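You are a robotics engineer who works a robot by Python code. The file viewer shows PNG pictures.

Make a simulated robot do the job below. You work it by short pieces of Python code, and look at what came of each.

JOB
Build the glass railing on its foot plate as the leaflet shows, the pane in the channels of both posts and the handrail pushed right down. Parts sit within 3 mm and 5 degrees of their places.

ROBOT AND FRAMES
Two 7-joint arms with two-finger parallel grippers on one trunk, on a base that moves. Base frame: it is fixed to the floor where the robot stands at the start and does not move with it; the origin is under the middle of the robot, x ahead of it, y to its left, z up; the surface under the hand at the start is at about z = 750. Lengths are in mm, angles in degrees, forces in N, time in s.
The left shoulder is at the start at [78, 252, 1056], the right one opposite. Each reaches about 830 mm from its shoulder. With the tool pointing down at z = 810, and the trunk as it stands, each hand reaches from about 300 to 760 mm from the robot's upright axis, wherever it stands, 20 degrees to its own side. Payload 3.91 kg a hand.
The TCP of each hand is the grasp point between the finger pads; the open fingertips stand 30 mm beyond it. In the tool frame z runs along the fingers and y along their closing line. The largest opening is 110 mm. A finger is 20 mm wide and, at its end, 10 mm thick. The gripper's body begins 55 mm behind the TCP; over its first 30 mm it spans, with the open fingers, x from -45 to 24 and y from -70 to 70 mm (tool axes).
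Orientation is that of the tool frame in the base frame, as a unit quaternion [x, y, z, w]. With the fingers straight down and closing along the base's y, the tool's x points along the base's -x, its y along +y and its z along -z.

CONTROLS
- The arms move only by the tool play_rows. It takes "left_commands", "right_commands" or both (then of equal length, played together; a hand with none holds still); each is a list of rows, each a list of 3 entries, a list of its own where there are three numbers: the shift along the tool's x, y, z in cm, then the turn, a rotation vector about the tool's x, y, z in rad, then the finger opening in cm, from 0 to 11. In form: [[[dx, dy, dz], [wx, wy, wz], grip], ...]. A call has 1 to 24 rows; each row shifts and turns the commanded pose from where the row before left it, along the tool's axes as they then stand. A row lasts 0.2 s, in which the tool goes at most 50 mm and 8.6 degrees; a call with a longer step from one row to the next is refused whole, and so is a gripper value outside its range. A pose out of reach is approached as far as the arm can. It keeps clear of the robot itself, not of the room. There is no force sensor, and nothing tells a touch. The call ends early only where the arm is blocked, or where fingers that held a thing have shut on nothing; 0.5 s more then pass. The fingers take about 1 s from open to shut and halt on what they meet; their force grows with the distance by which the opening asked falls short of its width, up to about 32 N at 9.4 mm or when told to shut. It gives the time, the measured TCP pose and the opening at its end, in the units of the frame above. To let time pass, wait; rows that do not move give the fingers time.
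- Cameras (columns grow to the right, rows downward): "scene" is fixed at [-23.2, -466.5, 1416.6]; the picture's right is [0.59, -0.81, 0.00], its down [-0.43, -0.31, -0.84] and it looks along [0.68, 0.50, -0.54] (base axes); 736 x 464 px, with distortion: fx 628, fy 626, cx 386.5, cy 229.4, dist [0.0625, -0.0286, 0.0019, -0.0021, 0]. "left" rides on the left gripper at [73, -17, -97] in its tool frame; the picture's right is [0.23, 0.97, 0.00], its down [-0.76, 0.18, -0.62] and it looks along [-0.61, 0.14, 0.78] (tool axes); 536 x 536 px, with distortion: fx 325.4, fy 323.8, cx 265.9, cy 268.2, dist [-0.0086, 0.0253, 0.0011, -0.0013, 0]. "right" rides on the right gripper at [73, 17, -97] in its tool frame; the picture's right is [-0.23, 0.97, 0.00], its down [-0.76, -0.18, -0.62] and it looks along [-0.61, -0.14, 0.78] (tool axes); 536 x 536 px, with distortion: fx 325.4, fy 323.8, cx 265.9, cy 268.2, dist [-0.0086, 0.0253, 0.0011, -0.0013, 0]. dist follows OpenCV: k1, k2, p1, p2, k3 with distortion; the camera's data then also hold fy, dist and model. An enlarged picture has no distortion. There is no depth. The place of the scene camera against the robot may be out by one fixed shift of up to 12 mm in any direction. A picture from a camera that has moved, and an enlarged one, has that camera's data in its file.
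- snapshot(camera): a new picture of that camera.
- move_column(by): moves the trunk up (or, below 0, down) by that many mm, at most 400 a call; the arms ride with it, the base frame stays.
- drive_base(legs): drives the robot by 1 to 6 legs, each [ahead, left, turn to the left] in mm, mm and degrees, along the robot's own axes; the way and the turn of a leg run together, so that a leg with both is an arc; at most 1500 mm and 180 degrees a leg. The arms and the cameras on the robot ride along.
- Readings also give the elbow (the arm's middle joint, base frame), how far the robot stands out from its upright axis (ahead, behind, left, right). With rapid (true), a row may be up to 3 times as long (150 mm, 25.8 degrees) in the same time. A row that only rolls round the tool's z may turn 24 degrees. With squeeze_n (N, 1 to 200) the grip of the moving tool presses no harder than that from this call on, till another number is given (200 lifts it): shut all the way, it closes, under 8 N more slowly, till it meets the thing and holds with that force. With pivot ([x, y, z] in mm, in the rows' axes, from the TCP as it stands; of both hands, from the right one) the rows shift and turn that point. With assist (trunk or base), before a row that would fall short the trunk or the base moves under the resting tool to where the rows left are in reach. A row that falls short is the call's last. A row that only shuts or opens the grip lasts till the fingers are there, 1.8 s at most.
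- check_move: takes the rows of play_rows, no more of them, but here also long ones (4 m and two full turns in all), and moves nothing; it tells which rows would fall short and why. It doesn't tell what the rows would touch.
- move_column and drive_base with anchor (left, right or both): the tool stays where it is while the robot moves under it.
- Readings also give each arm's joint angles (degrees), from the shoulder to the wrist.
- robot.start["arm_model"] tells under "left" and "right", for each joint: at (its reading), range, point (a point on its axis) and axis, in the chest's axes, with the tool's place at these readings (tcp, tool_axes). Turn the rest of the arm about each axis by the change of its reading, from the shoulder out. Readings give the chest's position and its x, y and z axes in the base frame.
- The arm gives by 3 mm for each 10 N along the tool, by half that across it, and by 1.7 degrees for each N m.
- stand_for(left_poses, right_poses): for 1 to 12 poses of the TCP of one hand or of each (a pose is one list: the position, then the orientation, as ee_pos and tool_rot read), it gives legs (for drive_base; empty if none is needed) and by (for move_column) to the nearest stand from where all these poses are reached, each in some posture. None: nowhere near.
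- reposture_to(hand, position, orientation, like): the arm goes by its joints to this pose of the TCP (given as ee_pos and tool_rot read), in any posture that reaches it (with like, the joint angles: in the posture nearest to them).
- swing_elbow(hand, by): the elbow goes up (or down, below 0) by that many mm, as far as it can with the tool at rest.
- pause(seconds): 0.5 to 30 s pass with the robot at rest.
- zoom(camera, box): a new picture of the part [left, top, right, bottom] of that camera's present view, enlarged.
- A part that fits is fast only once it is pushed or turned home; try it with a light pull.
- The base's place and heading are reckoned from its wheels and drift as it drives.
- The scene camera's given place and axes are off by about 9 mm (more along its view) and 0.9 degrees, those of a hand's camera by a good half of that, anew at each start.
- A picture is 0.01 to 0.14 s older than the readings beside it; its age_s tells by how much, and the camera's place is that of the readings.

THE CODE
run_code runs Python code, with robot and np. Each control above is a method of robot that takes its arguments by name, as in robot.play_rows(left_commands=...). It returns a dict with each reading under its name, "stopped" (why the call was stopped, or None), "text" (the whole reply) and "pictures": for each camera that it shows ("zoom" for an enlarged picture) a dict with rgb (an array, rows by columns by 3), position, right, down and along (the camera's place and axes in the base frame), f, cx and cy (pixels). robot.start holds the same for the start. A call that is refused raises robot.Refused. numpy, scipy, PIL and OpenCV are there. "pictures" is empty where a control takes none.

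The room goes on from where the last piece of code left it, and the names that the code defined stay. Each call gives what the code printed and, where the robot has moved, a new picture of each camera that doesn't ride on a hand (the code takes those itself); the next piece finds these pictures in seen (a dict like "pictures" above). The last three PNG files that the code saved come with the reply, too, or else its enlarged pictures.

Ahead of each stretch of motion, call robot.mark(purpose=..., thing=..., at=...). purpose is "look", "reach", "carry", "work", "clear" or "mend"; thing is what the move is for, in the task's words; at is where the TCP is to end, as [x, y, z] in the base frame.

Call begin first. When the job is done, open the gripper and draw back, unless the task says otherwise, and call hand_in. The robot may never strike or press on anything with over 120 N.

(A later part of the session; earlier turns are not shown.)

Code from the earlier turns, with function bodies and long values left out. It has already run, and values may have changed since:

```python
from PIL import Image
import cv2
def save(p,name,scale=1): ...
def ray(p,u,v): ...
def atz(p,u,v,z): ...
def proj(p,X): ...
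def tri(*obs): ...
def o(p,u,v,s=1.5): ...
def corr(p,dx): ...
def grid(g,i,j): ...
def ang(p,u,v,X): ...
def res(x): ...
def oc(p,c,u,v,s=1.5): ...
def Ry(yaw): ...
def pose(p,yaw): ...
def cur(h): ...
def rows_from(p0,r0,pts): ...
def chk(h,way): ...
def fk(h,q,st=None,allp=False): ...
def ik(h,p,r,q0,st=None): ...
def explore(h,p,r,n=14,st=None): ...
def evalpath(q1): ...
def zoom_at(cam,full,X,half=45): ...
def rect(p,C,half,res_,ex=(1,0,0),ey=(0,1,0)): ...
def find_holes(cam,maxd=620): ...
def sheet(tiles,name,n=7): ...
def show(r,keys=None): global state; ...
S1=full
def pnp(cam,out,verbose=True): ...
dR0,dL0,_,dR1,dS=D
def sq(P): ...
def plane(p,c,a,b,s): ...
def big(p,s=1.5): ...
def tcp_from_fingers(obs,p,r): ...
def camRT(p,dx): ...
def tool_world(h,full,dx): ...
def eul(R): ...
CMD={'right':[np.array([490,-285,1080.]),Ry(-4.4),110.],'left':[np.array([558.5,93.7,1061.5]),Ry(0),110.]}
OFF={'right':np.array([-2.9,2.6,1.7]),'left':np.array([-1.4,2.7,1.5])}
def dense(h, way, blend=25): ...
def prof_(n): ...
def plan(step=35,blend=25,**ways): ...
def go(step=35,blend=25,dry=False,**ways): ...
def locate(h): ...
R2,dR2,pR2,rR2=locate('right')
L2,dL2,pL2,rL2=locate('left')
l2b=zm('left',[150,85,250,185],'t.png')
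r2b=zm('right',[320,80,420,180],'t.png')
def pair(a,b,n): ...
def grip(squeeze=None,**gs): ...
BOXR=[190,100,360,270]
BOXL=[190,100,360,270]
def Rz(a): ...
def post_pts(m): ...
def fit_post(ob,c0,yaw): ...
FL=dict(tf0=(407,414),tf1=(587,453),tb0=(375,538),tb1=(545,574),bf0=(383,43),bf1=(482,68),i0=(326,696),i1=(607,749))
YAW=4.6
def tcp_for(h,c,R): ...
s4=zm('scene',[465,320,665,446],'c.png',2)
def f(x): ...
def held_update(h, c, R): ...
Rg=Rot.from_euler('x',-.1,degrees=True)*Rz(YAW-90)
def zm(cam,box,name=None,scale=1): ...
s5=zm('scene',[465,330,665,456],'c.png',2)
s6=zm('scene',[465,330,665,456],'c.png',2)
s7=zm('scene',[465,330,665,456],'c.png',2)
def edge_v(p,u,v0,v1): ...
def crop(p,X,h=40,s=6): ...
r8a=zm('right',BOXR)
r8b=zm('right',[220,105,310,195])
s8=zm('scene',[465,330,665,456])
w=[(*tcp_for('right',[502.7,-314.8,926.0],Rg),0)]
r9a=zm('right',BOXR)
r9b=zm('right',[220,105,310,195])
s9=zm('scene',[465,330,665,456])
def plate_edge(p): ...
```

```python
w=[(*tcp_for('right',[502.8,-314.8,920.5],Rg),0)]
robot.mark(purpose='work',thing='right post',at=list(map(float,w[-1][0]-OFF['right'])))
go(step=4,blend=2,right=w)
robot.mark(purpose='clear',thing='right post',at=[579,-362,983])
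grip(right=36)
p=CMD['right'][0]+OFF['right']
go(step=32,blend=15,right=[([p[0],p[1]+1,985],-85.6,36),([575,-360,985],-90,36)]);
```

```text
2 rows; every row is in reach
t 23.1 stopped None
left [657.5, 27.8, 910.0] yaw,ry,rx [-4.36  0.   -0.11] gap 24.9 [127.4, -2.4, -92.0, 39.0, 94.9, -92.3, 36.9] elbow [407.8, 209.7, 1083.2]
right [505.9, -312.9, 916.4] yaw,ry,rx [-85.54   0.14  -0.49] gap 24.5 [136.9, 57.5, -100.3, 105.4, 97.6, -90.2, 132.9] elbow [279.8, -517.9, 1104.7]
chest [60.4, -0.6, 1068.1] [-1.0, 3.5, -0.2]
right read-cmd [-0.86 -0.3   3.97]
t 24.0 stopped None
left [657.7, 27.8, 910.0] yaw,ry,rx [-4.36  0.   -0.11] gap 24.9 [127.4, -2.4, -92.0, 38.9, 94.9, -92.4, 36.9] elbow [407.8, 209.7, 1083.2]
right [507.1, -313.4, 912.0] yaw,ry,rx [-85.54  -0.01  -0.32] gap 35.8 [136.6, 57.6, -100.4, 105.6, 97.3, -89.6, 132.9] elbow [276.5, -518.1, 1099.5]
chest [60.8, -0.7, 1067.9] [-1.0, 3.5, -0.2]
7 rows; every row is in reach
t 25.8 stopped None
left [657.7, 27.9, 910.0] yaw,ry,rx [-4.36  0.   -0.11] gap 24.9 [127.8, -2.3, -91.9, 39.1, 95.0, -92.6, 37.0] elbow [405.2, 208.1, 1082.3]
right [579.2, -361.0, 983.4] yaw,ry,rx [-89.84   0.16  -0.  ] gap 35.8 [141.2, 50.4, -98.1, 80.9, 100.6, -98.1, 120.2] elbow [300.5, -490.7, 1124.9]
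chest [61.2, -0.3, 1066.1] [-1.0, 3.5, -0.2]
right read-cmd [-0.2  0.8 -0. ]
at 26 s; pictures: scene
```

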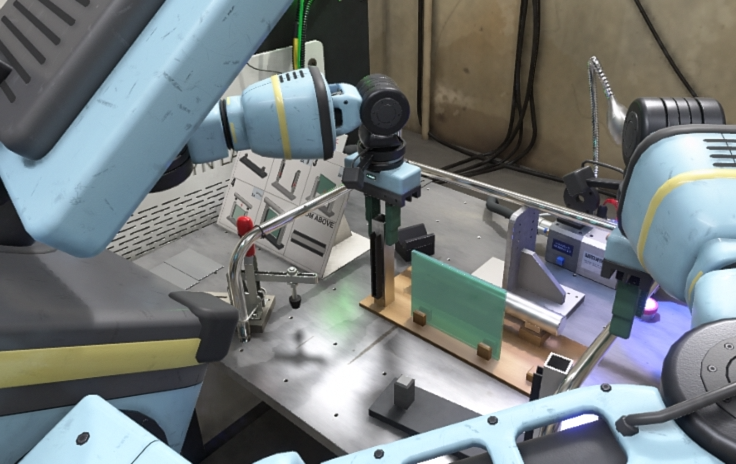

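```python
R10,dR10,pR10,rR10=locate('right')
r10=zoom_at('right',R10,[502.7,-315,923]);s10=zoom_at('scene',S1,[502.7,-315,923],38)
s10b=zoom_at('scene',S1,[488,-125,790],38);s10c=zoom_at('scene',S1,[716,-215,790],38)
L4,dL4,pL4,rL4=locate('left');l4a=zm('left',BOXL)
pair(r10,l4a,'a.png');Image.fromarray(np.vstack([big(s10),big(s10b)])).save('b.png');save(s10c,'c.png',1.5)
```

```text
right 8 [-3.72  0.81  0.09  0.19 -0.17 -0.19] rms mrad 0.116 sd [0.14 0.21 0.1  0.04 0.02 0.01]
right TCP world [ 574.6  -359.89  984.08] eul [-89.89   0.19  -0.03] cmd eul [-90.   0.  -0.] world-cmd [-4.8   1.91  0.68] world-read [-4.6   1.11  0.68]
left 4 [-4.   -1.65 -1.17 -0.03  0.4   0.29] rms mrad 0.058 sd [0.23 0.23 0.17 0.03 0.04 0.03]
left TCP world [655.8   29.91 910.92] eul [-4.46  0.09 -0.15] cmd eul [-4.4  0.  -0. ] world-cmd [-1.49  2.01  1.66] world-read [-1.9   2.01  0.92]
at 26 s; pictures: a.png, b.png, c.png
```

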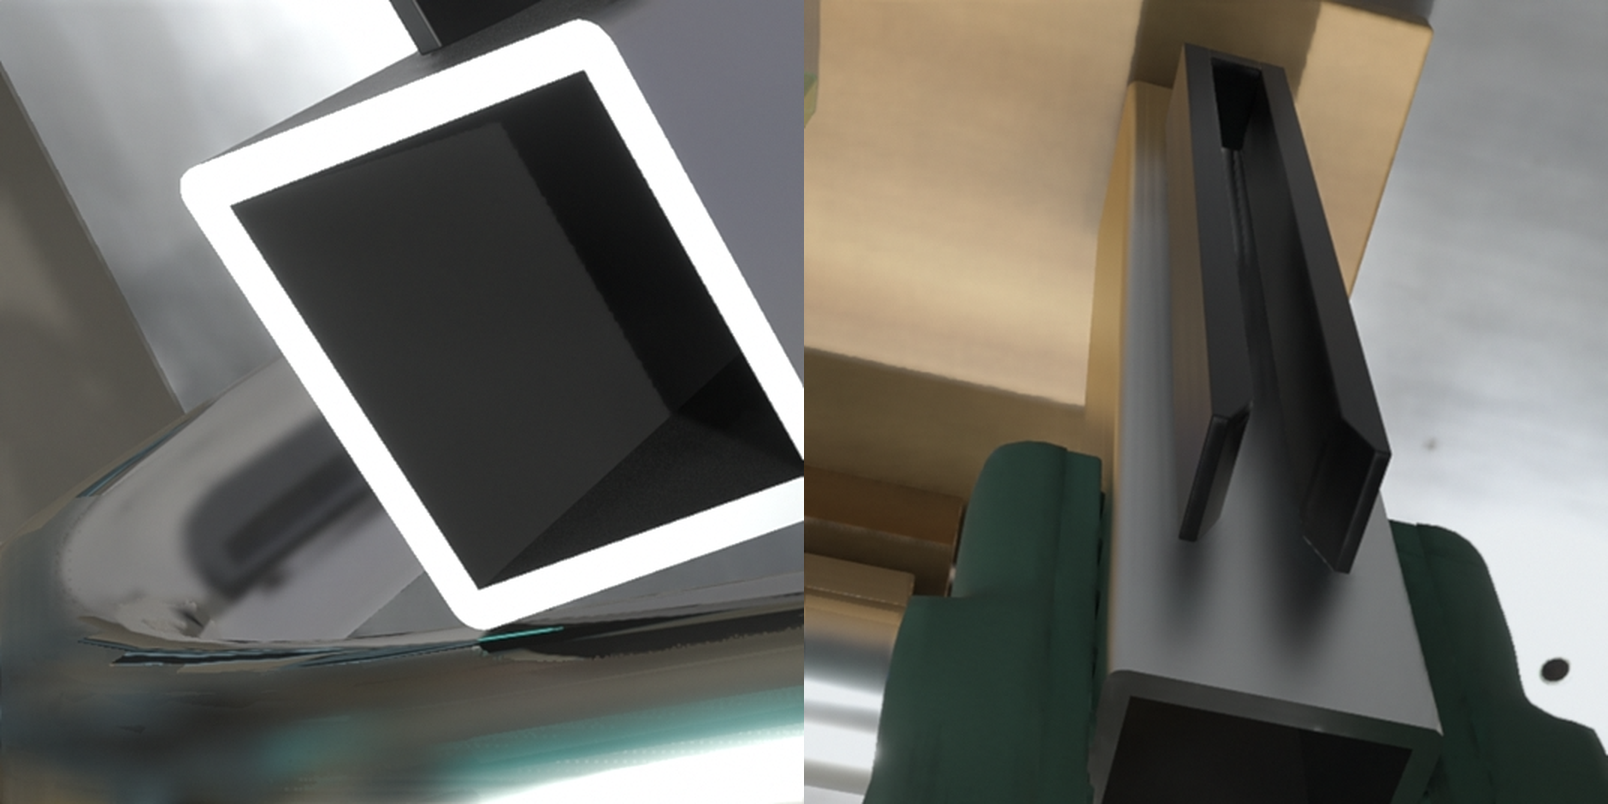

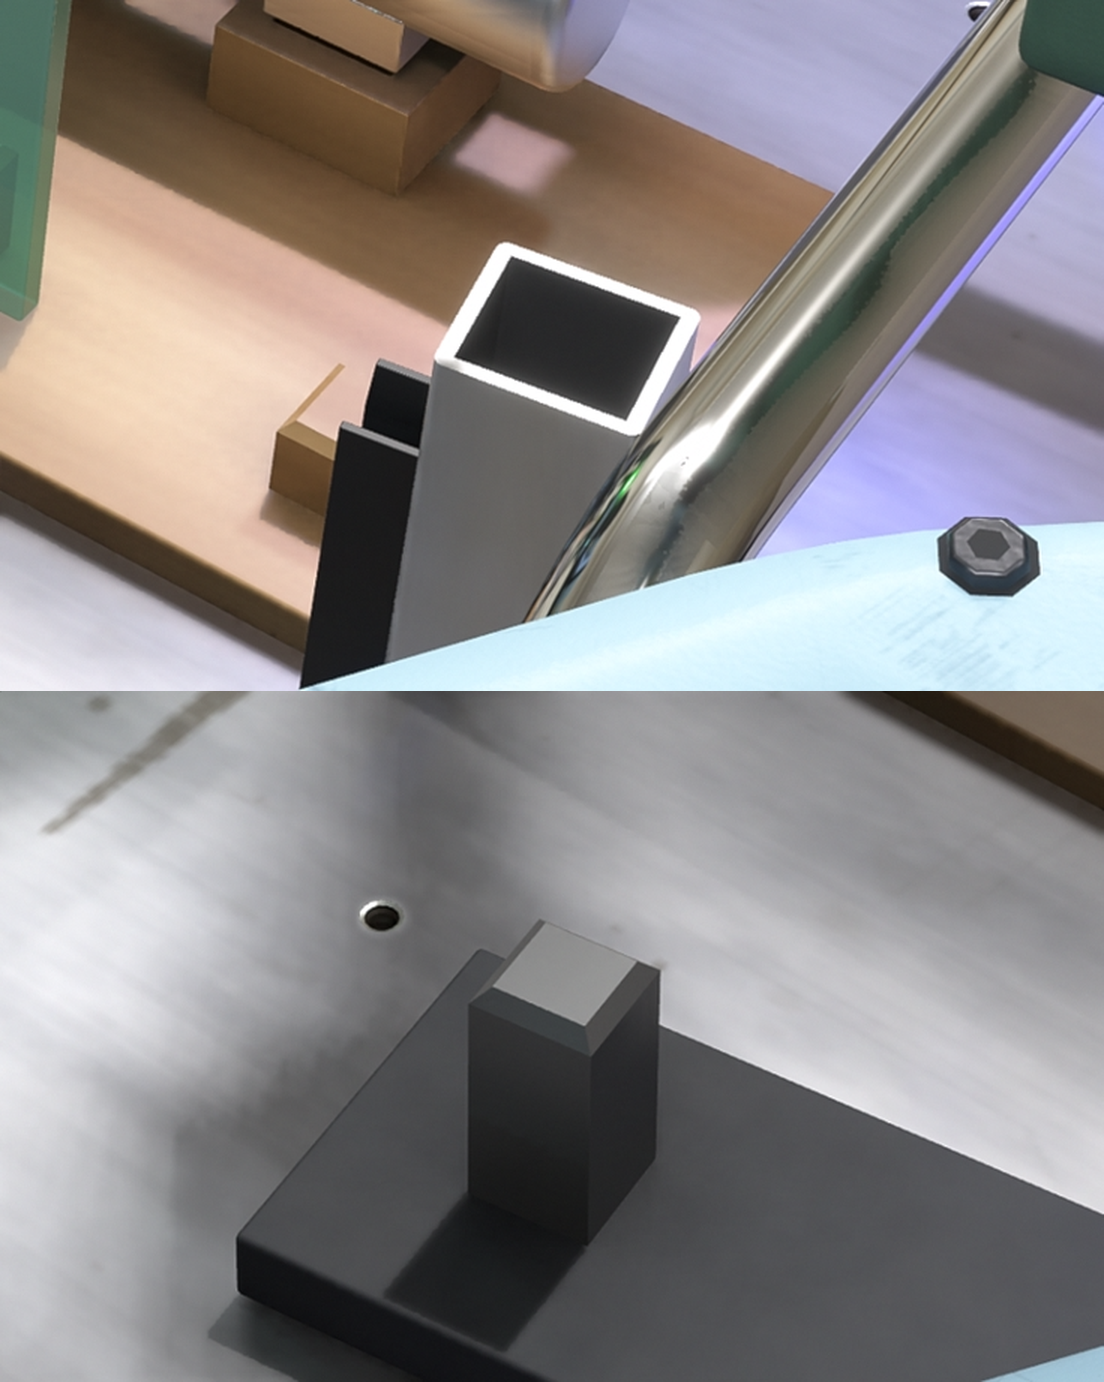

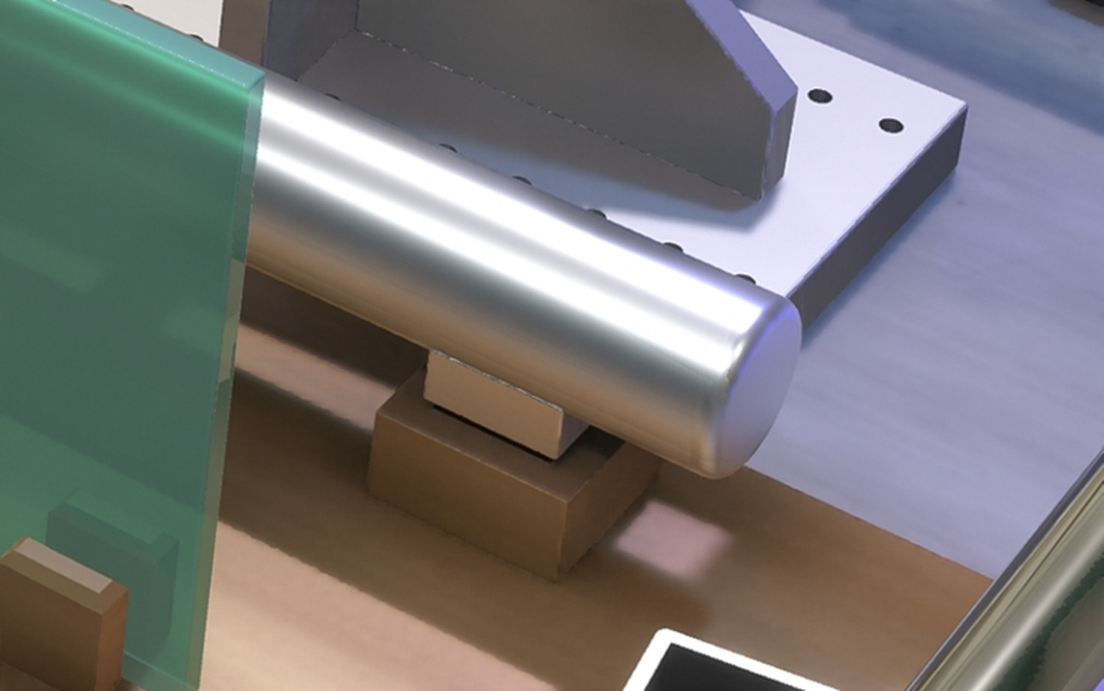

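```python
T=[tri(oc(r10,dR10,*a),oc(s10,dS,*b)) for a,b in zip([(230,206),(585,70),(479,590)],[(454,358),(512,256),(626,420)])]
print(T);zt=np.mean([t[0][2] for t in T])
PR=sq([atz(*oc(s10,dS,*b),zt) for b in [(454,358),(512,256),(681,318),(626,420)]]);print('right post',PR)
SL=sq([atz(*oc(s10b,dS,u,v-691),803.82) for u,v in [(586,1027),(493,986),(546,922),(638,961)]]);print('left spigot',SL);SL=SL[0][:2]
p,Rt=tcp_for('left',[*SL,974],Rz(YAW+90))
robot.mark(purpose='carry',thing='left post',at=list(map(float,p-OFF['left'])))
go(step=35,blend=20,left=[([656,30,960],-4.4,0),([585,0,975],30,0),(p,Rt,0)]);
```

```text
[(array([ 494.15, -305.73,  923.85]), [0.04921644611718618, 0.04921644611704941]), (array([ 515.06, -304.1 ,  923.48]), [0.04500256085771609, 0.045002560857715306]), (array([ 495.89, -326.51,  924.03]), [0.11376355074002983, 0.11376355074007505])]
right post (array([ 505.3 , -315.29,  923.79]), np.float64(4.29), np.float64(20.58))
left spigot (array([ 488.14, -125.81,  803.82]), np.float64(4.25), np.float64(15.21))
16 rows; every row is in reach
t 29.5 stopped None
left [491.4, -128.2, 963.9] yaw,ry,rx [94.62 -0.41 -0.23] gap 24.9 [136.8, -10.0, -91.3, 66.7, 103.9, -91.9, 171.4] elbow [386.2, 164.7, 1135.1]
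right [579.3, -360.8, 983.1] yaw,ry,rx [-89.84   0.08  -0.08] gap 35.8 [140.8, 50.5, -98.3, 81.1, 100.5, -97.8, 120.3] elbow [303.2, -490.0, 1125.8]
chest [61.7, 0.7, 1067.2] [-1.0, 3.5, -0.2]
left read-cmd [ 2.03 -0.72 -0.31]
at 29 s; pictures: scene
```

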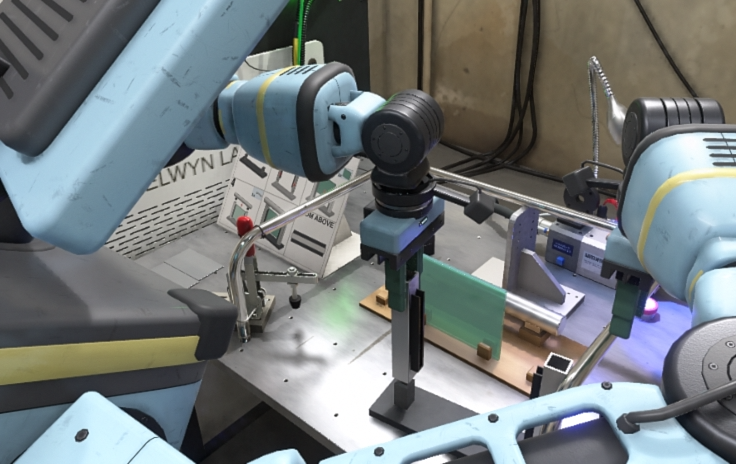

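```python
L5,dL5,pL5,rL5=locate('left');l5a=zm('left',BOXL)
R11,dR11,pR11,rR11=locate('right')
s11=zm('scene',[465,330,665,456])
s11b=zoom_at('scene',S1,[488,-125,805],38);save(s11b,'b.png',1.5)
r11=zm('right',[40,60,220,240]);pair(l5a,r11,'a.png');pair(L5,R11,'c.png')
```

```text
left 5 [-4.12  2.72  2.34  0.01  0.39  0.4 ] rms mrad 0.024 sd [0.32 0.34 0.13 0.06 0.05 0.03]
left TCP world [ 487.38 -125.33  965.5 ] eul [94.49 -0.51 -0.09] cmd eul [94.52 -0.23  0.  ] world-cmd [-1.99  2.15  1.29] world-read [-4.02  2.87  1.6 ]
right 8 [-3.59  0.98  0.21  0.19 -0.15 -0.18] rms mrad 0.104 sd [0.14 0.2  0.1  0.04 0.02 0.01]
right TCP world [ 574.73 -359.9   983.82] eul [-89.88   0.11  -0.08] cmd eul [-90.   0.  -0.] world-cmd [-4.67  1.9   0.42] world-read [-4.57  0.9   0.72]
at 29 s; pictures: b.png, a.png, c.png
```

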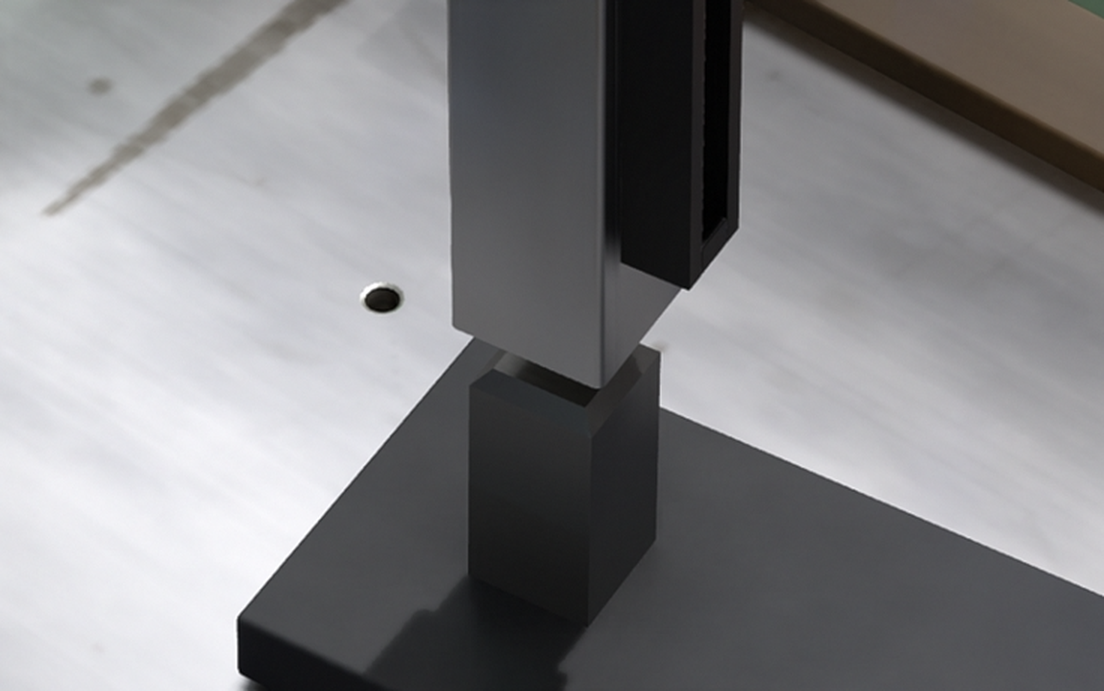

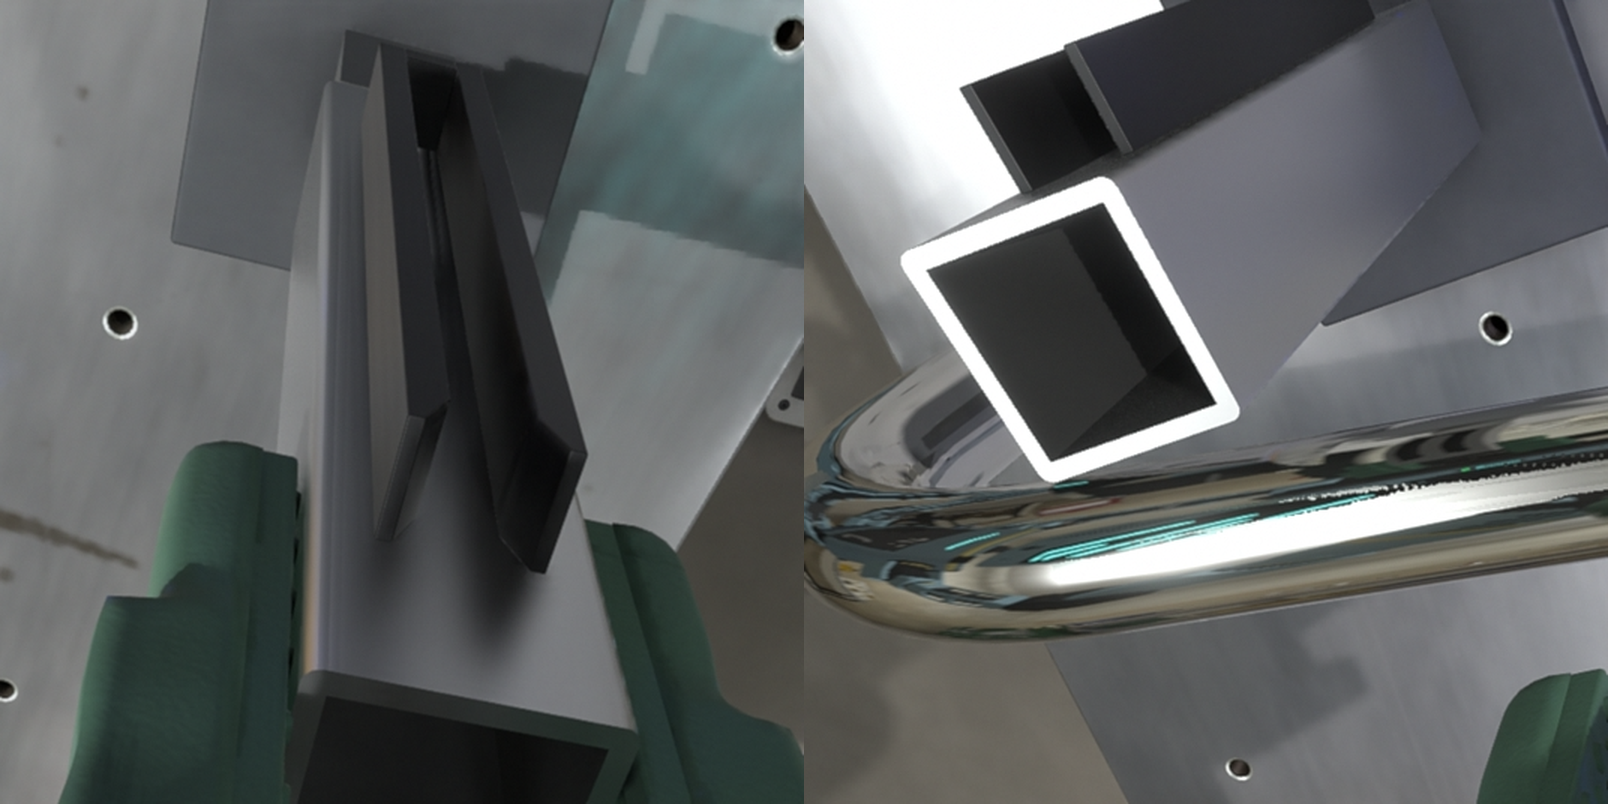

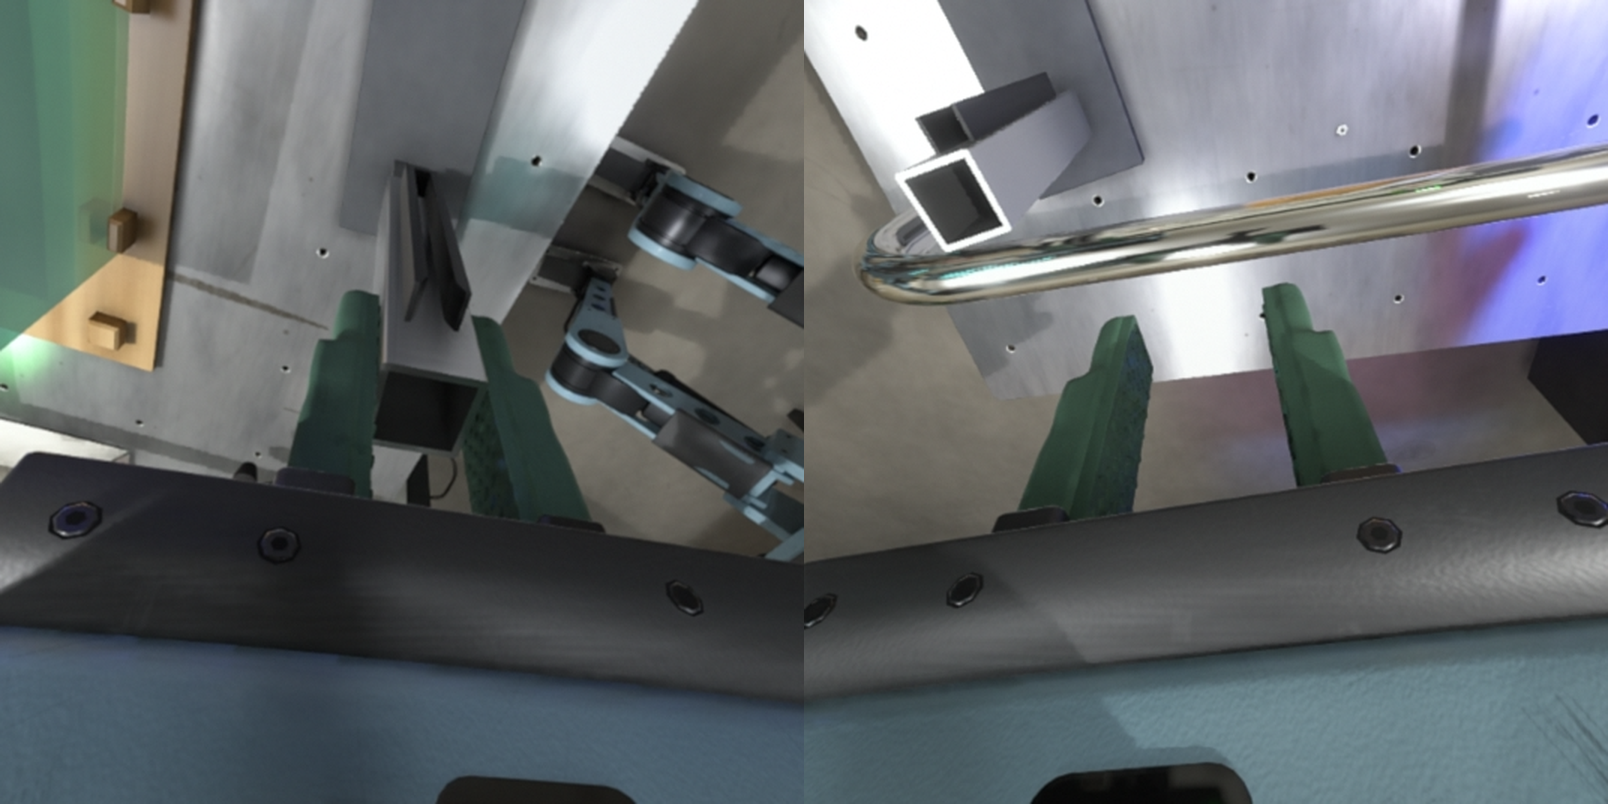

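```python
print('plate corner R',atz(*oc(R11,dR11,1143-804,161),762.5),'was 539.6,-346.8; near corner',atz(*oc(r11,dR11,1324-804,325),762.5))
print('right post foot corner',atz(*oc(r11,dR11,1481-804,136),763.3)-Rz(YAW).apply([12.2,-12.2,0]))
fit_post([('i0',oc(r11,dR11,928-804,270)),('i1',oc(r11,dR11,1104-804,202)),('tf0',oc(r11,dR11,960-804,89)),('tf1',oc(r11,dR11,1074-804,43)),('tb1',oc(r11,dR11,1131-804,151)),('bf1',oc(R11,dR11,1046-804,72)),('i0',oc(s10,dS,454,358)),('i1',oc(s10,dS,512,256)),('tf0',oc(s10,dS,340,427)),('tf1',oc(s10,dS,381,359))],[505,-315,923],-85.4)
obs=[(k,oc(l5a,dL5,u,v)) for k,(u,v) in FL.items()]
cP,rP=fit_post(obs,[488,-125,974],94.6)
cP,rP=fit_post(obs+[('bf1',oc(s11b,dS,690,290)),('bf0',oc(s11b,dS,739,227))]*4,[488,-125,974],94.6)
print('spigot',SL,atz(*oc(l5a,dL5,346,29),763.5)-Rz(YAW).apply([10.05,-10.05,0]))
```

```text
plate corner R [ 539.84 -345.59  762.5 ] was 539.6,-346.8; near corner [ 470.09 -352.43  762.5 ]
right post foot corner [ 502.45 -315.08  763.3 ]
top [ 505.45 -315.46  923.59] tilt [-0.05  1.1   0.2 ] bottom [ 502.39 -315.6   763.62] rms 1.06
top [ 487.26 -125.64  973.69] tilt [-0.11 -0.22  0.02] bottom [ 487.87 -125.95  813.69] rms 0.7
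top [ 487.38 -125.89  974.16] tilt [-0.05 -0.23 -0.02] bottom [ 488.01 -126.03  814.16] rms 0.7
spigot [ 488.14 -125.81] [ 487.34 -125.72  763.5 ]
at 29 s; pictures: none, as the robot has not moved
```

```python
OFF['left']=pL5-CMD['left'][0];held_update('left',cP,rP)
SL=np.array([487.8,-125.77]);RgL=Rz(YAW+90-.1)
w=[(*tcp_for('left',[*SL,z],RgL),0) for z in (968,917.)]
robot.mark(purpose='work',thing='left post',at=list(map(float,w[-1][0]-OFF['left'])))
go(step=8,blend=2,left=w)
L6,dL6,pL6,rL6=locate('left');l6a=zm('left',BOXL)
s12=zoom_at('scene',S1,[488,-125,790],38);save(s12,'b.png',1.5);save(l6a,'a.png',1.5)
```

```text
9 rows; every row is in reach
t 31.5 stopped None
left [491.4, -127.4, 914.3] yaw,ry,rx [94.54  0.32 -0.17] gap 24.9 [131.6, -9.7, -93.6, 68.0, 100.5, -88.5, 171.9] elbow [396.1, 166.2, 1104.5]
right [579.1, -362.4, 982.8] yaw,ry,rx [-89.84  -0.    -0.16] gap 35.8 [140.8, 50.5, -98.3, 81.1, 100.5, -97.7, 120.3] elbow [303.2, -490.0, 1125.8]
chest [60.1, 0.6, 1068.4] [-1.0, 3.5, -0.2]
left read-cmd [ 1.65 -0.05  7.25]
left 3 [-4.17  2.08  2.38  0.13  0.34  0.3 ] rms mrad 0.014 sd [0.89 0.61 0.2  0.13 0.15 0.09]
left TCP world [ 488.26 -124.53  915.37] eul [94.48  0.22 -0.19] cmd eul [94.44 -0.01  0.05] world-cmd [-1.5   2.82  8.32] world-read [-3.14  2.87  1.07]
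at 32 s; pictures: scene, b.png, a.png
```

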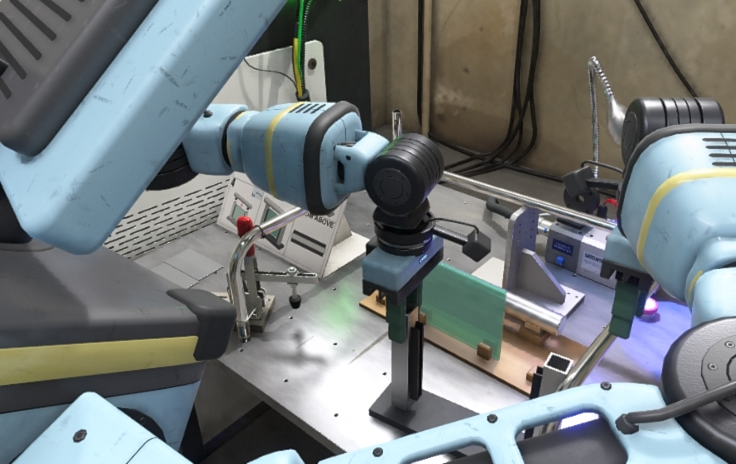

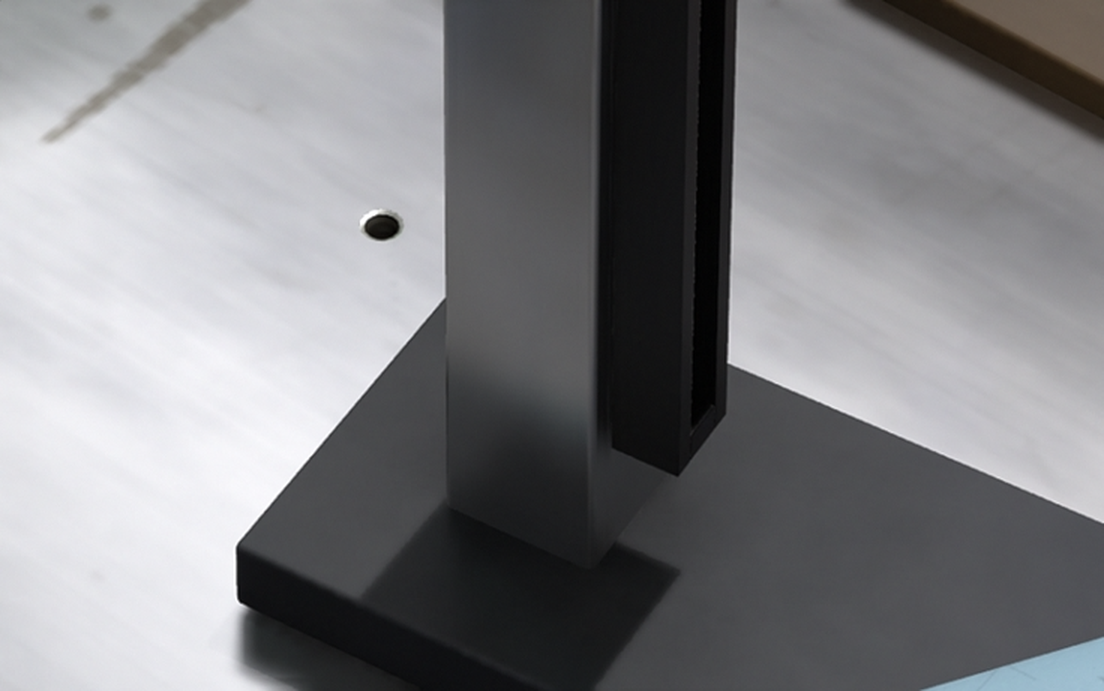

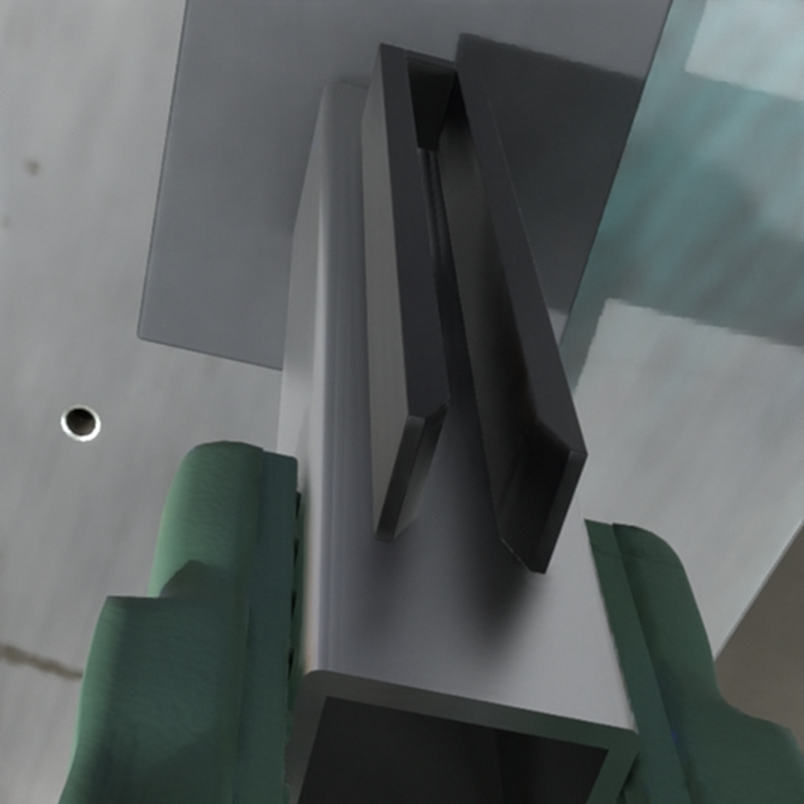

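```python
w=[(*tcp_for('left',[*SL,926.8],RgL),0)]
robot.mark(purpose='work',thing='left post',at=list(map(float,w[-1][0]-OFF['left'])))
go(step=5,blend=2,left=w)
L7,dL7,pL7,rL7=locate('left')
s13=zoom_at('scene',S1,[488,-125,790],38);save(s13,'b.png',1.5)
```

```text
3 rows; every row is in reach
t 32.5 stopped None
left [491.1, -127.3, 916.5] yaw,ry,rx [94.62 -0.01 -0.32] gap 24.9 [131.9, -9.4, -93.3, 68.8, 100.4, -88.6, 172.4] elbow [398.4, 168.2, 1107.2]
right [578.4, -361.8, 982.6] yaw,ry,rx [-89.84   0.08  -0.08] gap 35.8 [140.8, 50.5, -98.2, 81.1, 100.5, -97.8, 120.3] elbow [303.2, -490.0, 1125.8]
chest [60.9, 0.2, 1067.2] [-1.0, 3.5, -0.2]
left read-cmd [ 1.35  0.05 -0.35]
left 3 [-3.46  3.94  2.55  0.04  0.25  0.29] rms mrad 0.022 sd [0.92 0.63 0.21 0.13 0.16 0.09]
left TCP world [ 487.68 -124.37  917.38] eul [94.5  -0.02 -0.26] cmd eul [94.44 -0.01  0.05] world-cmd [-2.07  2.98  0.54] world-read [-3.42  2.93  0.88]
at 33 s; pictures: scene, b.png
```

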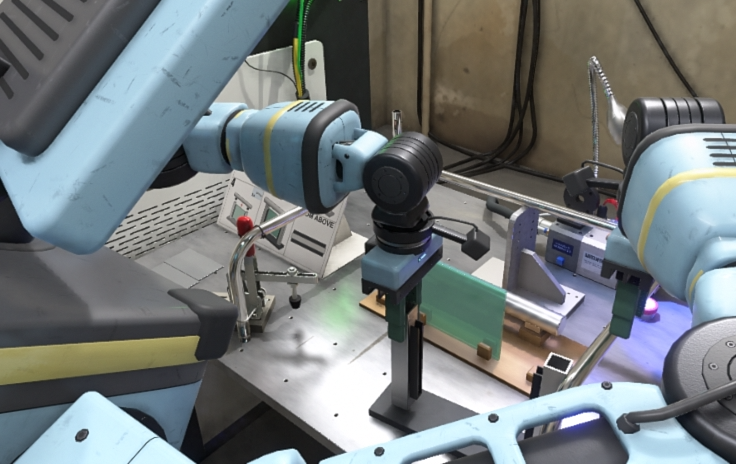

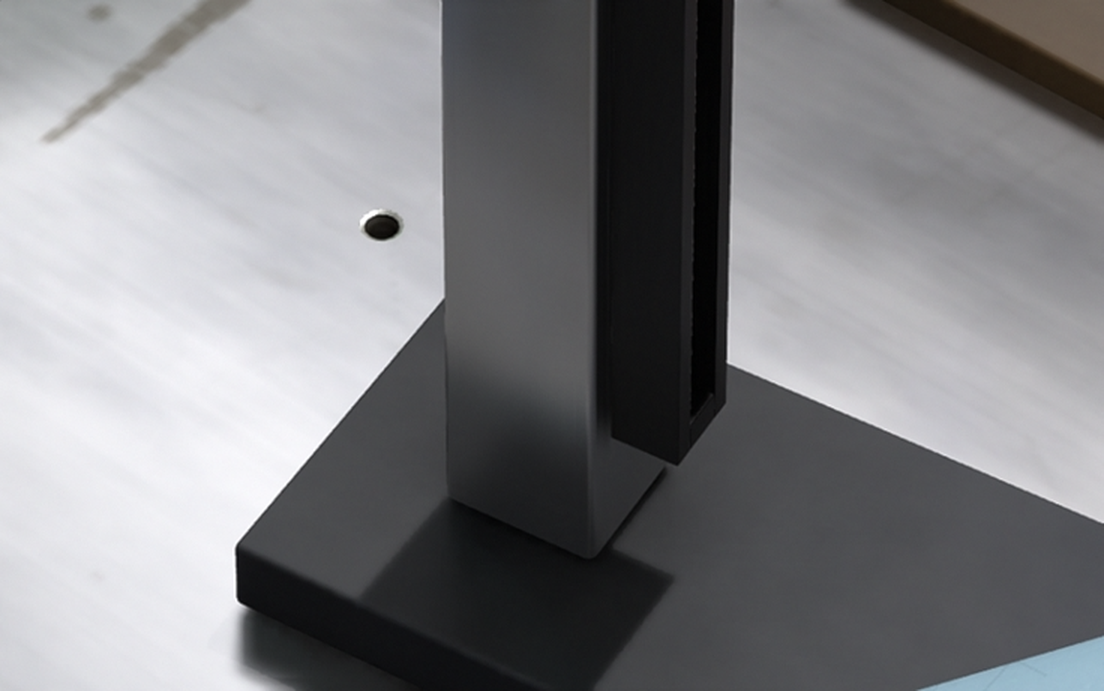

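```python
TL=[atz(*oc(l2b,dL2,*uv),879) for uv in[(174,506),(170,586)]];BL=[atz(*oc(l2b,dL2,*uv),759.1) for uv in[(432,119),(430,174)]]
TR=[atz(*oc(r2b,dR2,u-804,v),879) for u,v in[(1214,569),(1217,645)]];BR=[atz(*oc(r2b,dR2,u-804,v),759.1) for u,v in[(926,175),(929,228)]]
print(TL,TR,BL,BR)
d=np.mean(BL,0)-np.mean(BR,0);pyaw=np.degrees(np.arctan2(-d[0],d[1]));PB=np.mean(BL+BR,0);print(PB,np.mean(TL+TR,0),np.linalg.norm(d),np.linalg.norm(np.mean(TL,0)-np.mean(TR,0)),pyaw)
w=[(*tcp_for('left',[SL[0],SL[1]-.5,922.],RgL),0)]
robot.mark(purpose='work',thing='left post',at=list(map(float,w[-1][0]-OFF['left'])))
go(step=5,blend=2,left=w)
robot.mark(purpose='clear',thing='left post',at=[490,-127,985])
grip(left=38)
p=CMD['left'][0]+OFF['left']
PG=PB+Rz(pyaw).apply([.35,12,0])
go(step=35,blend=15,dry=True,left=[([p[0],p[1],985],94,38),([470,150,1030],25,60)],right=[([640,-130,975],pyaw-90,36),([PG[0],PG[1],930],pyaw-90,36)]);
```

```text
[array([649.88, -29.1 , 879.  ]), array([655.65, -29.59, 879.  ])] [array([ 637.59, -188.78,  879.  ]), array([ 643.2, -189.2,  879. ])] [array([648.44, -28.3 , 759.1 ]), array([653.84, -28.38, 759.1 ])] [array([ 635.65, -189.52,  759.1 ]), array([ 640.91, -190.15,  759.1 ])]
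[ 644.71 -109.09  759.1 ] [ 646.58 -109.17  879.  ] 162.0056534637804 160.12666037536943 -4.552292445352515
1 rows; every row is in reach
t 33.5 stopped None
left [491.5, -127.6, 913.5] yaw,ry,rx [94.62  0.16 -0.17] gap 24.9 [131.6, -9.6, -93.4, 68.4, 100.3, -88.6, 172.2] elbow [398.2, 169.7, 1106.0]
right [578.1, -361.6, 982.8] yaw,ry,rx [-89.84   0.08  -0.08] gap 35.8 [140.8, 50.5, -98.3, 81.1, 100.5, -97.7, 120.3] elbow [303.2, -490.0, 1125.8]
chest [60.6, 0.4, 1067.3] [-1.0, 3.5, -0.2]
left read-cmd [1.75 0.25 1.45]
t 34.2 stopped None
left [490.3, -128.3, 912.6] yaw,ry,rx [94.46  0.16 -0.17] gap 37.7 [131.4, -9.7, -93.6, 68.5, 100.1, -88.5, 172.3] elbow [397.5, 168.7, 1107.9]
right [578.2, -361.6, 982.6] yaw,ry,rx [-89.84   0.08  -0.08] gap 35.8 [140.8, 50.5, -98.2, 81.1, 100.5, -97.8, 120.3] elbow [303.2, -490.0, 1125.8]
chest [60.7, 0.4, 1067.2] [-1.0, 3.5, -0.2]
13 rows; every row is in reach
at 34 s; pictures: scene
```

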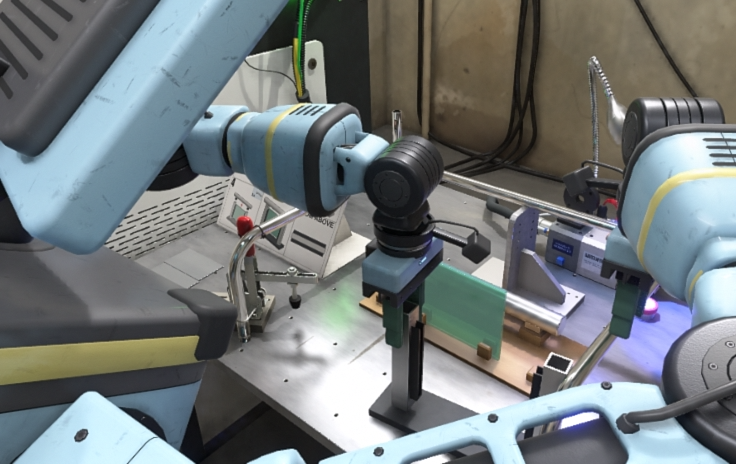

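```python
robot.mark(purpose='clear',thing='left post',at=[472,128,1019])
go(step=36,blend=15,left=[([p[0],p[1],985],94,38),([470,130,1020],45,60)])
s14=zoom_at('scene',S1,[488,-125.8,915],38);s14b=zoom_at('scene',S1,[502.7,-315,923],38)
Image.fromarray(np.vstack([big(s14),big(s14b)])).save('b.png')
s14c=zm('scene',[395,240,535,370],'c.png',2)
```

```text
11 rows; every row is in reach
t 37.2 stopped None
left [472.3, 128.8, 1018.2] yaw,ry,rx [45.03 -0.34 -0.23] gap 60.1 [137.7, 33.1, -82.6, 104.7, 106.2, -101.4, 119.1] elbow [366.8, 407.3, 1136.8]
right [578.1, -361.5, 982.7] yaw,ry,rx [-89.84   0.08  -0.08] gap 35.8 [140.8, 50.5, -98.3, 81.1, 100.5, -97.7, 120.3] elbow [302.6, -489.9, 1126.9]
chest [60.6, 0.6, 1067.6] [-1.0, 3.5, -0.2]
left read-cmd [ 0.31  0.95 -0.51]
at 37 s; pictures: scene, b.png, c.png
```

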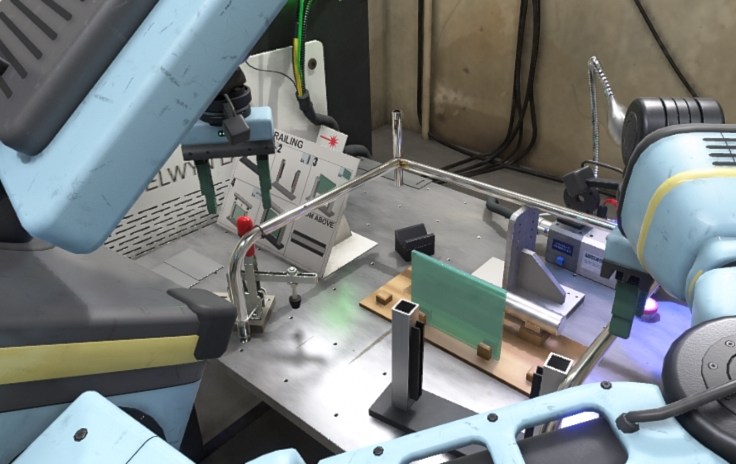

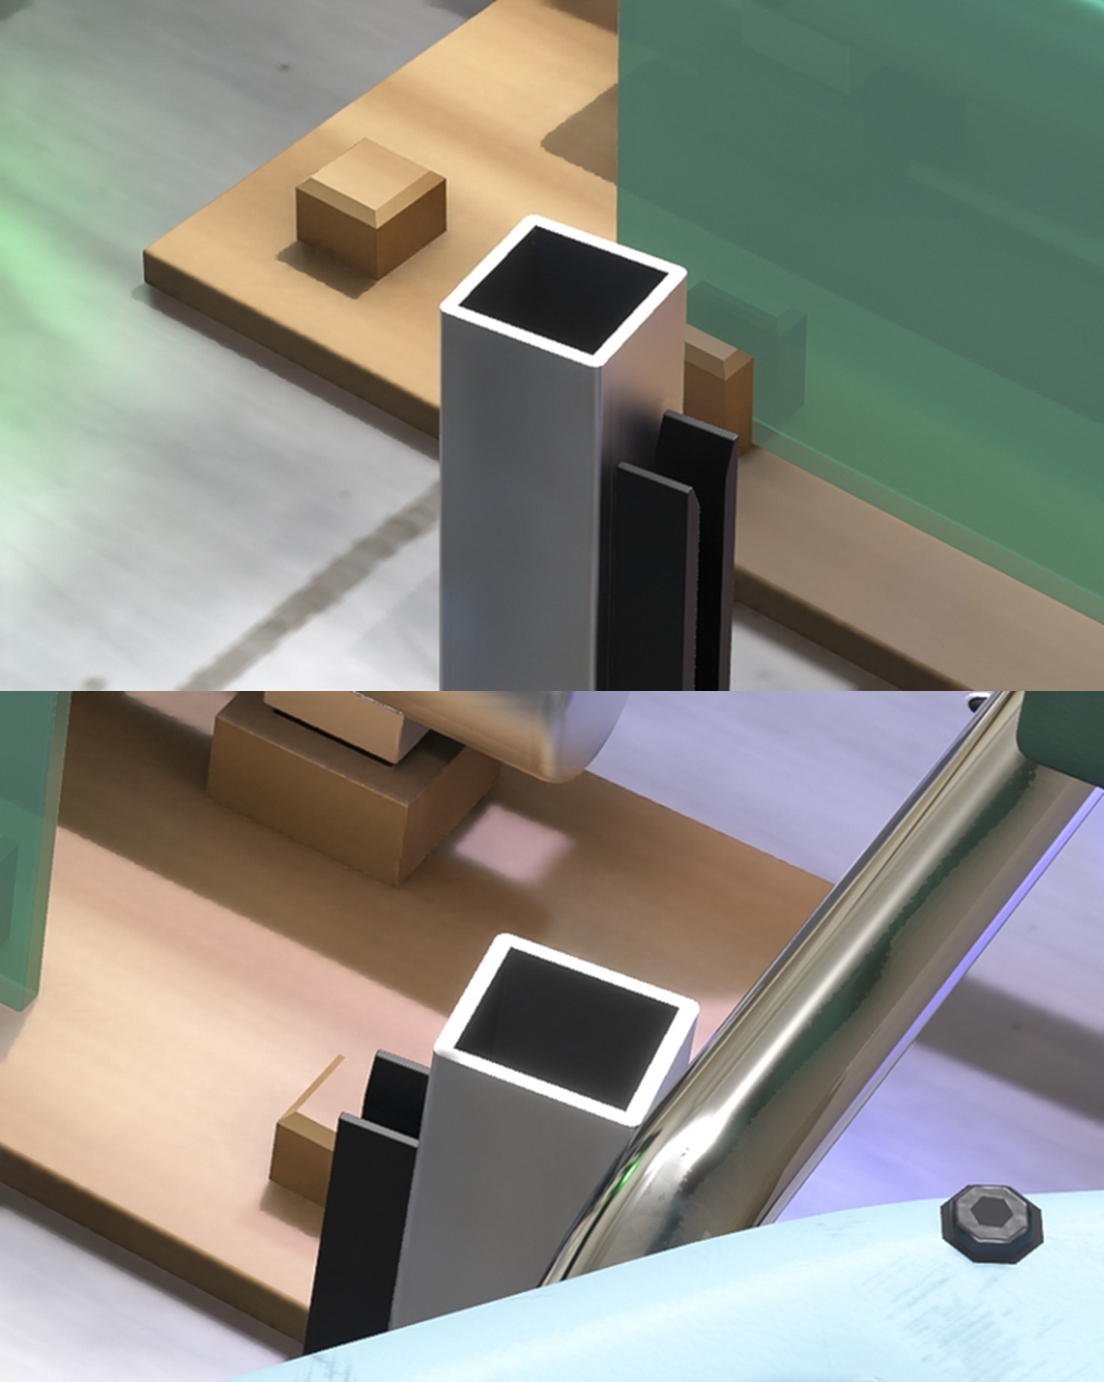

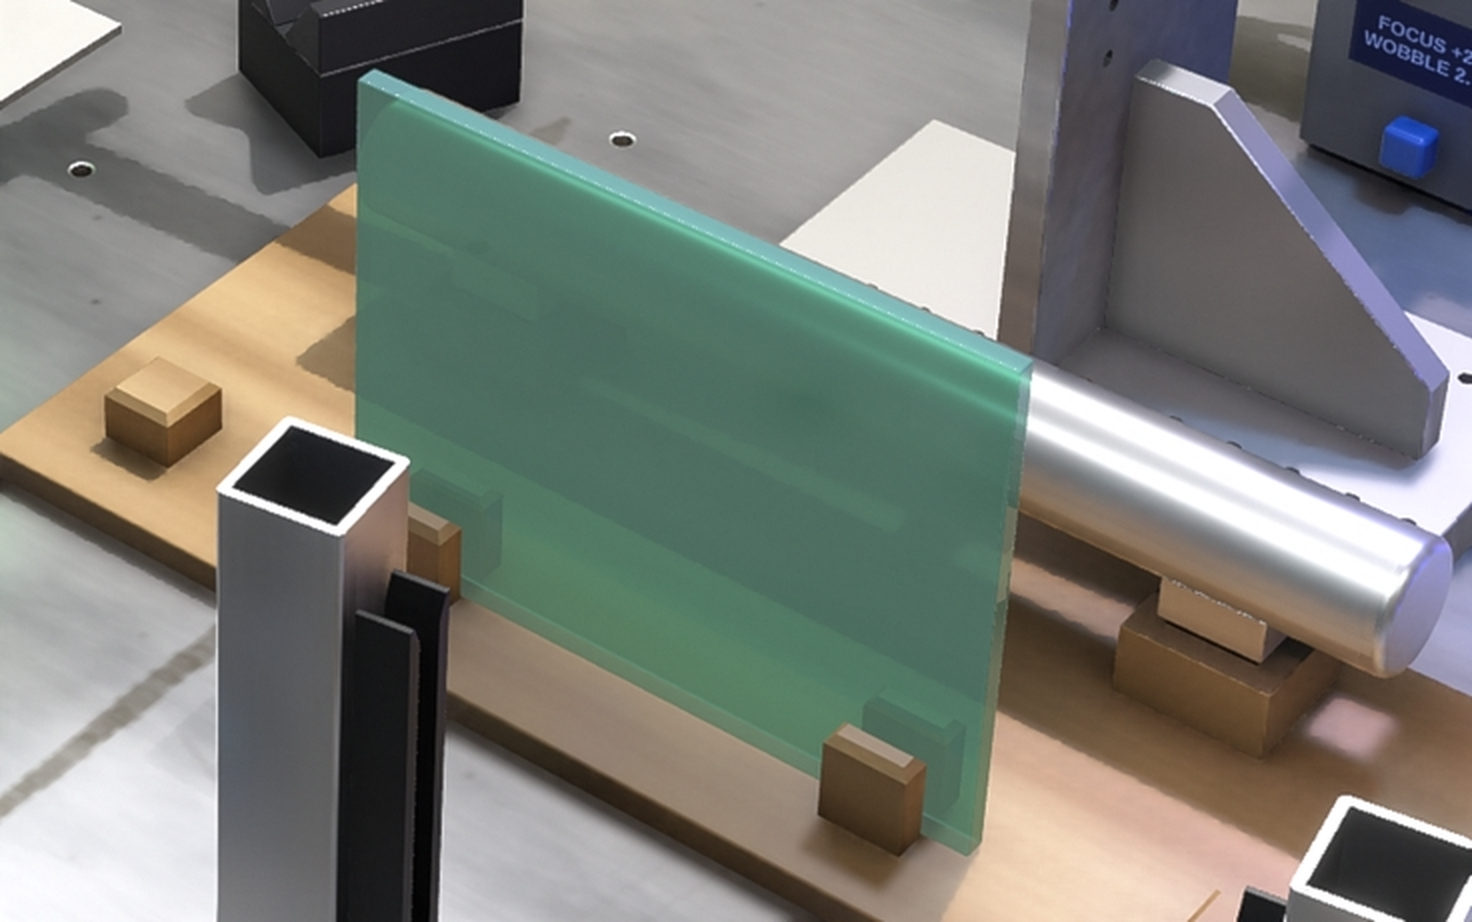

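```python
PL=sq([atz(*oc(s14,dS,*b),923.6) for b in [(458,305),(536,226),(669,273),(594,355)]]);print('left post',PL)
PR=sq([atz(*oc(s14b,dS,u,v-691),923.7) for u,v in [(454,1049),(511,947),(681,1009),(626,1111)]]);print('right post',PR)
d=PL[0]-PR[0];print(np.linalg.norm(d),np.degrees(np.arctan2(-d[0],d[1])))
a=tri(oc(l2b,dL2,174,506),oc(s14c,dS,357,81,2));b=tri(oc(l2b,dL2,170,586),oc(s14c,dS,374,68,2))
c=tri(oc(r2b,dR2,1214-804,569),oc(s14c,dS,1021,375,2));e=tri(oc(r2b,dR2,1217-804,645),oc(s14c,dS,1033,360,2));f_=tri(oc(r2b,dR2,926-804,175),oc(s14c,dS,969,858,2))
print(a,b,c,e,f_,np.linalg.norm(a[0]-c[0]),np.linalg.norm(b[0]-e[0]),sep='\n')
OFF['right']=np.array([-4.4,1.9,1.2])
PG=np.array([645.4,-109.1,0])+Rz(pyaw).apply([0,12,0])
robot.mark(purpose='reach',thing='pane',at=[651,-99,929])
go(step=36,blend=25,right=[([640,-130,965],pyaw-90,30),([PG[0],PG[1],928],pyaw-90,30)])
R12,dR12,pR12,rR12=locate('right');save(R12,'a.png',2)
```

```text
left post (array([ 490.38, -125.06,  923.6 ]), np.float64(4.36), np.float64(20.51))
right post (array([ 505.37, -315.24,  923.7 ]), np.float64(4.41), np.float64(20.59))
190.76246626866654 4.5093468048677305
(array([648.29, -28.09, 883.4 ]), [0.011084496104181874, 0.011084496104049565])
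(array([653.87, -28.56, 883.81]), [0.13872296250452396, 0.13872296250442628])
(array([ 635.97, -189.83,  883.11]), [0.25170870516405525, 0.2517087051642259])
(array([ 641.15, -190.06,  883.56]), [0.039211192838645326, 0.03921119283844729])
(array([ 635.84, -189.75,  758.79]), [0.288606437218992, 0.28860643721905094])
162.2118116308813
162.00200673018205
10 rows; every row is in reach
t 39.6 stopped None
left [471.9, 128.6, 1018.4] yaw,ry,rx [45.28 -0.41 -0.08] gap 60.1 [137.7, 33.0, -82.6, 104.6, 106.2, -101.4, 119.3] elbow [363.8, 406.8, 1139.4]
right [648.8, -99.7, 927.1] yaw,ry,rx [-94.13   0.08   0.08] gap 29.9 [132.2, 11.5, -98.1, 55.6, 101.4, -90.2, 137.7] elbow [405.5, -288.9, 1107.9]
chest [60.7, 0.4, 1067.5] [-1.0, 3.5, -0.2]
right read-cmd [-1.95 -0.66  0.3 ]
right 3 [-4.8   0.67 -0.14  0.07 -0.15 -0.14] rms mrad 0.009 sd [0.86 0.96 0.13 0.15 0.11 0.02]
right TCP world [645.7  -96.55 927.46] eul [-94.23  -0.04  -0.02] cmd eul [-94.55   0.    -0.  ] world-cmd [-5.05  2.49  0.66] world-read [-3.1   3.15  0.36]
at 40 s; pictures: scene, a.png
```

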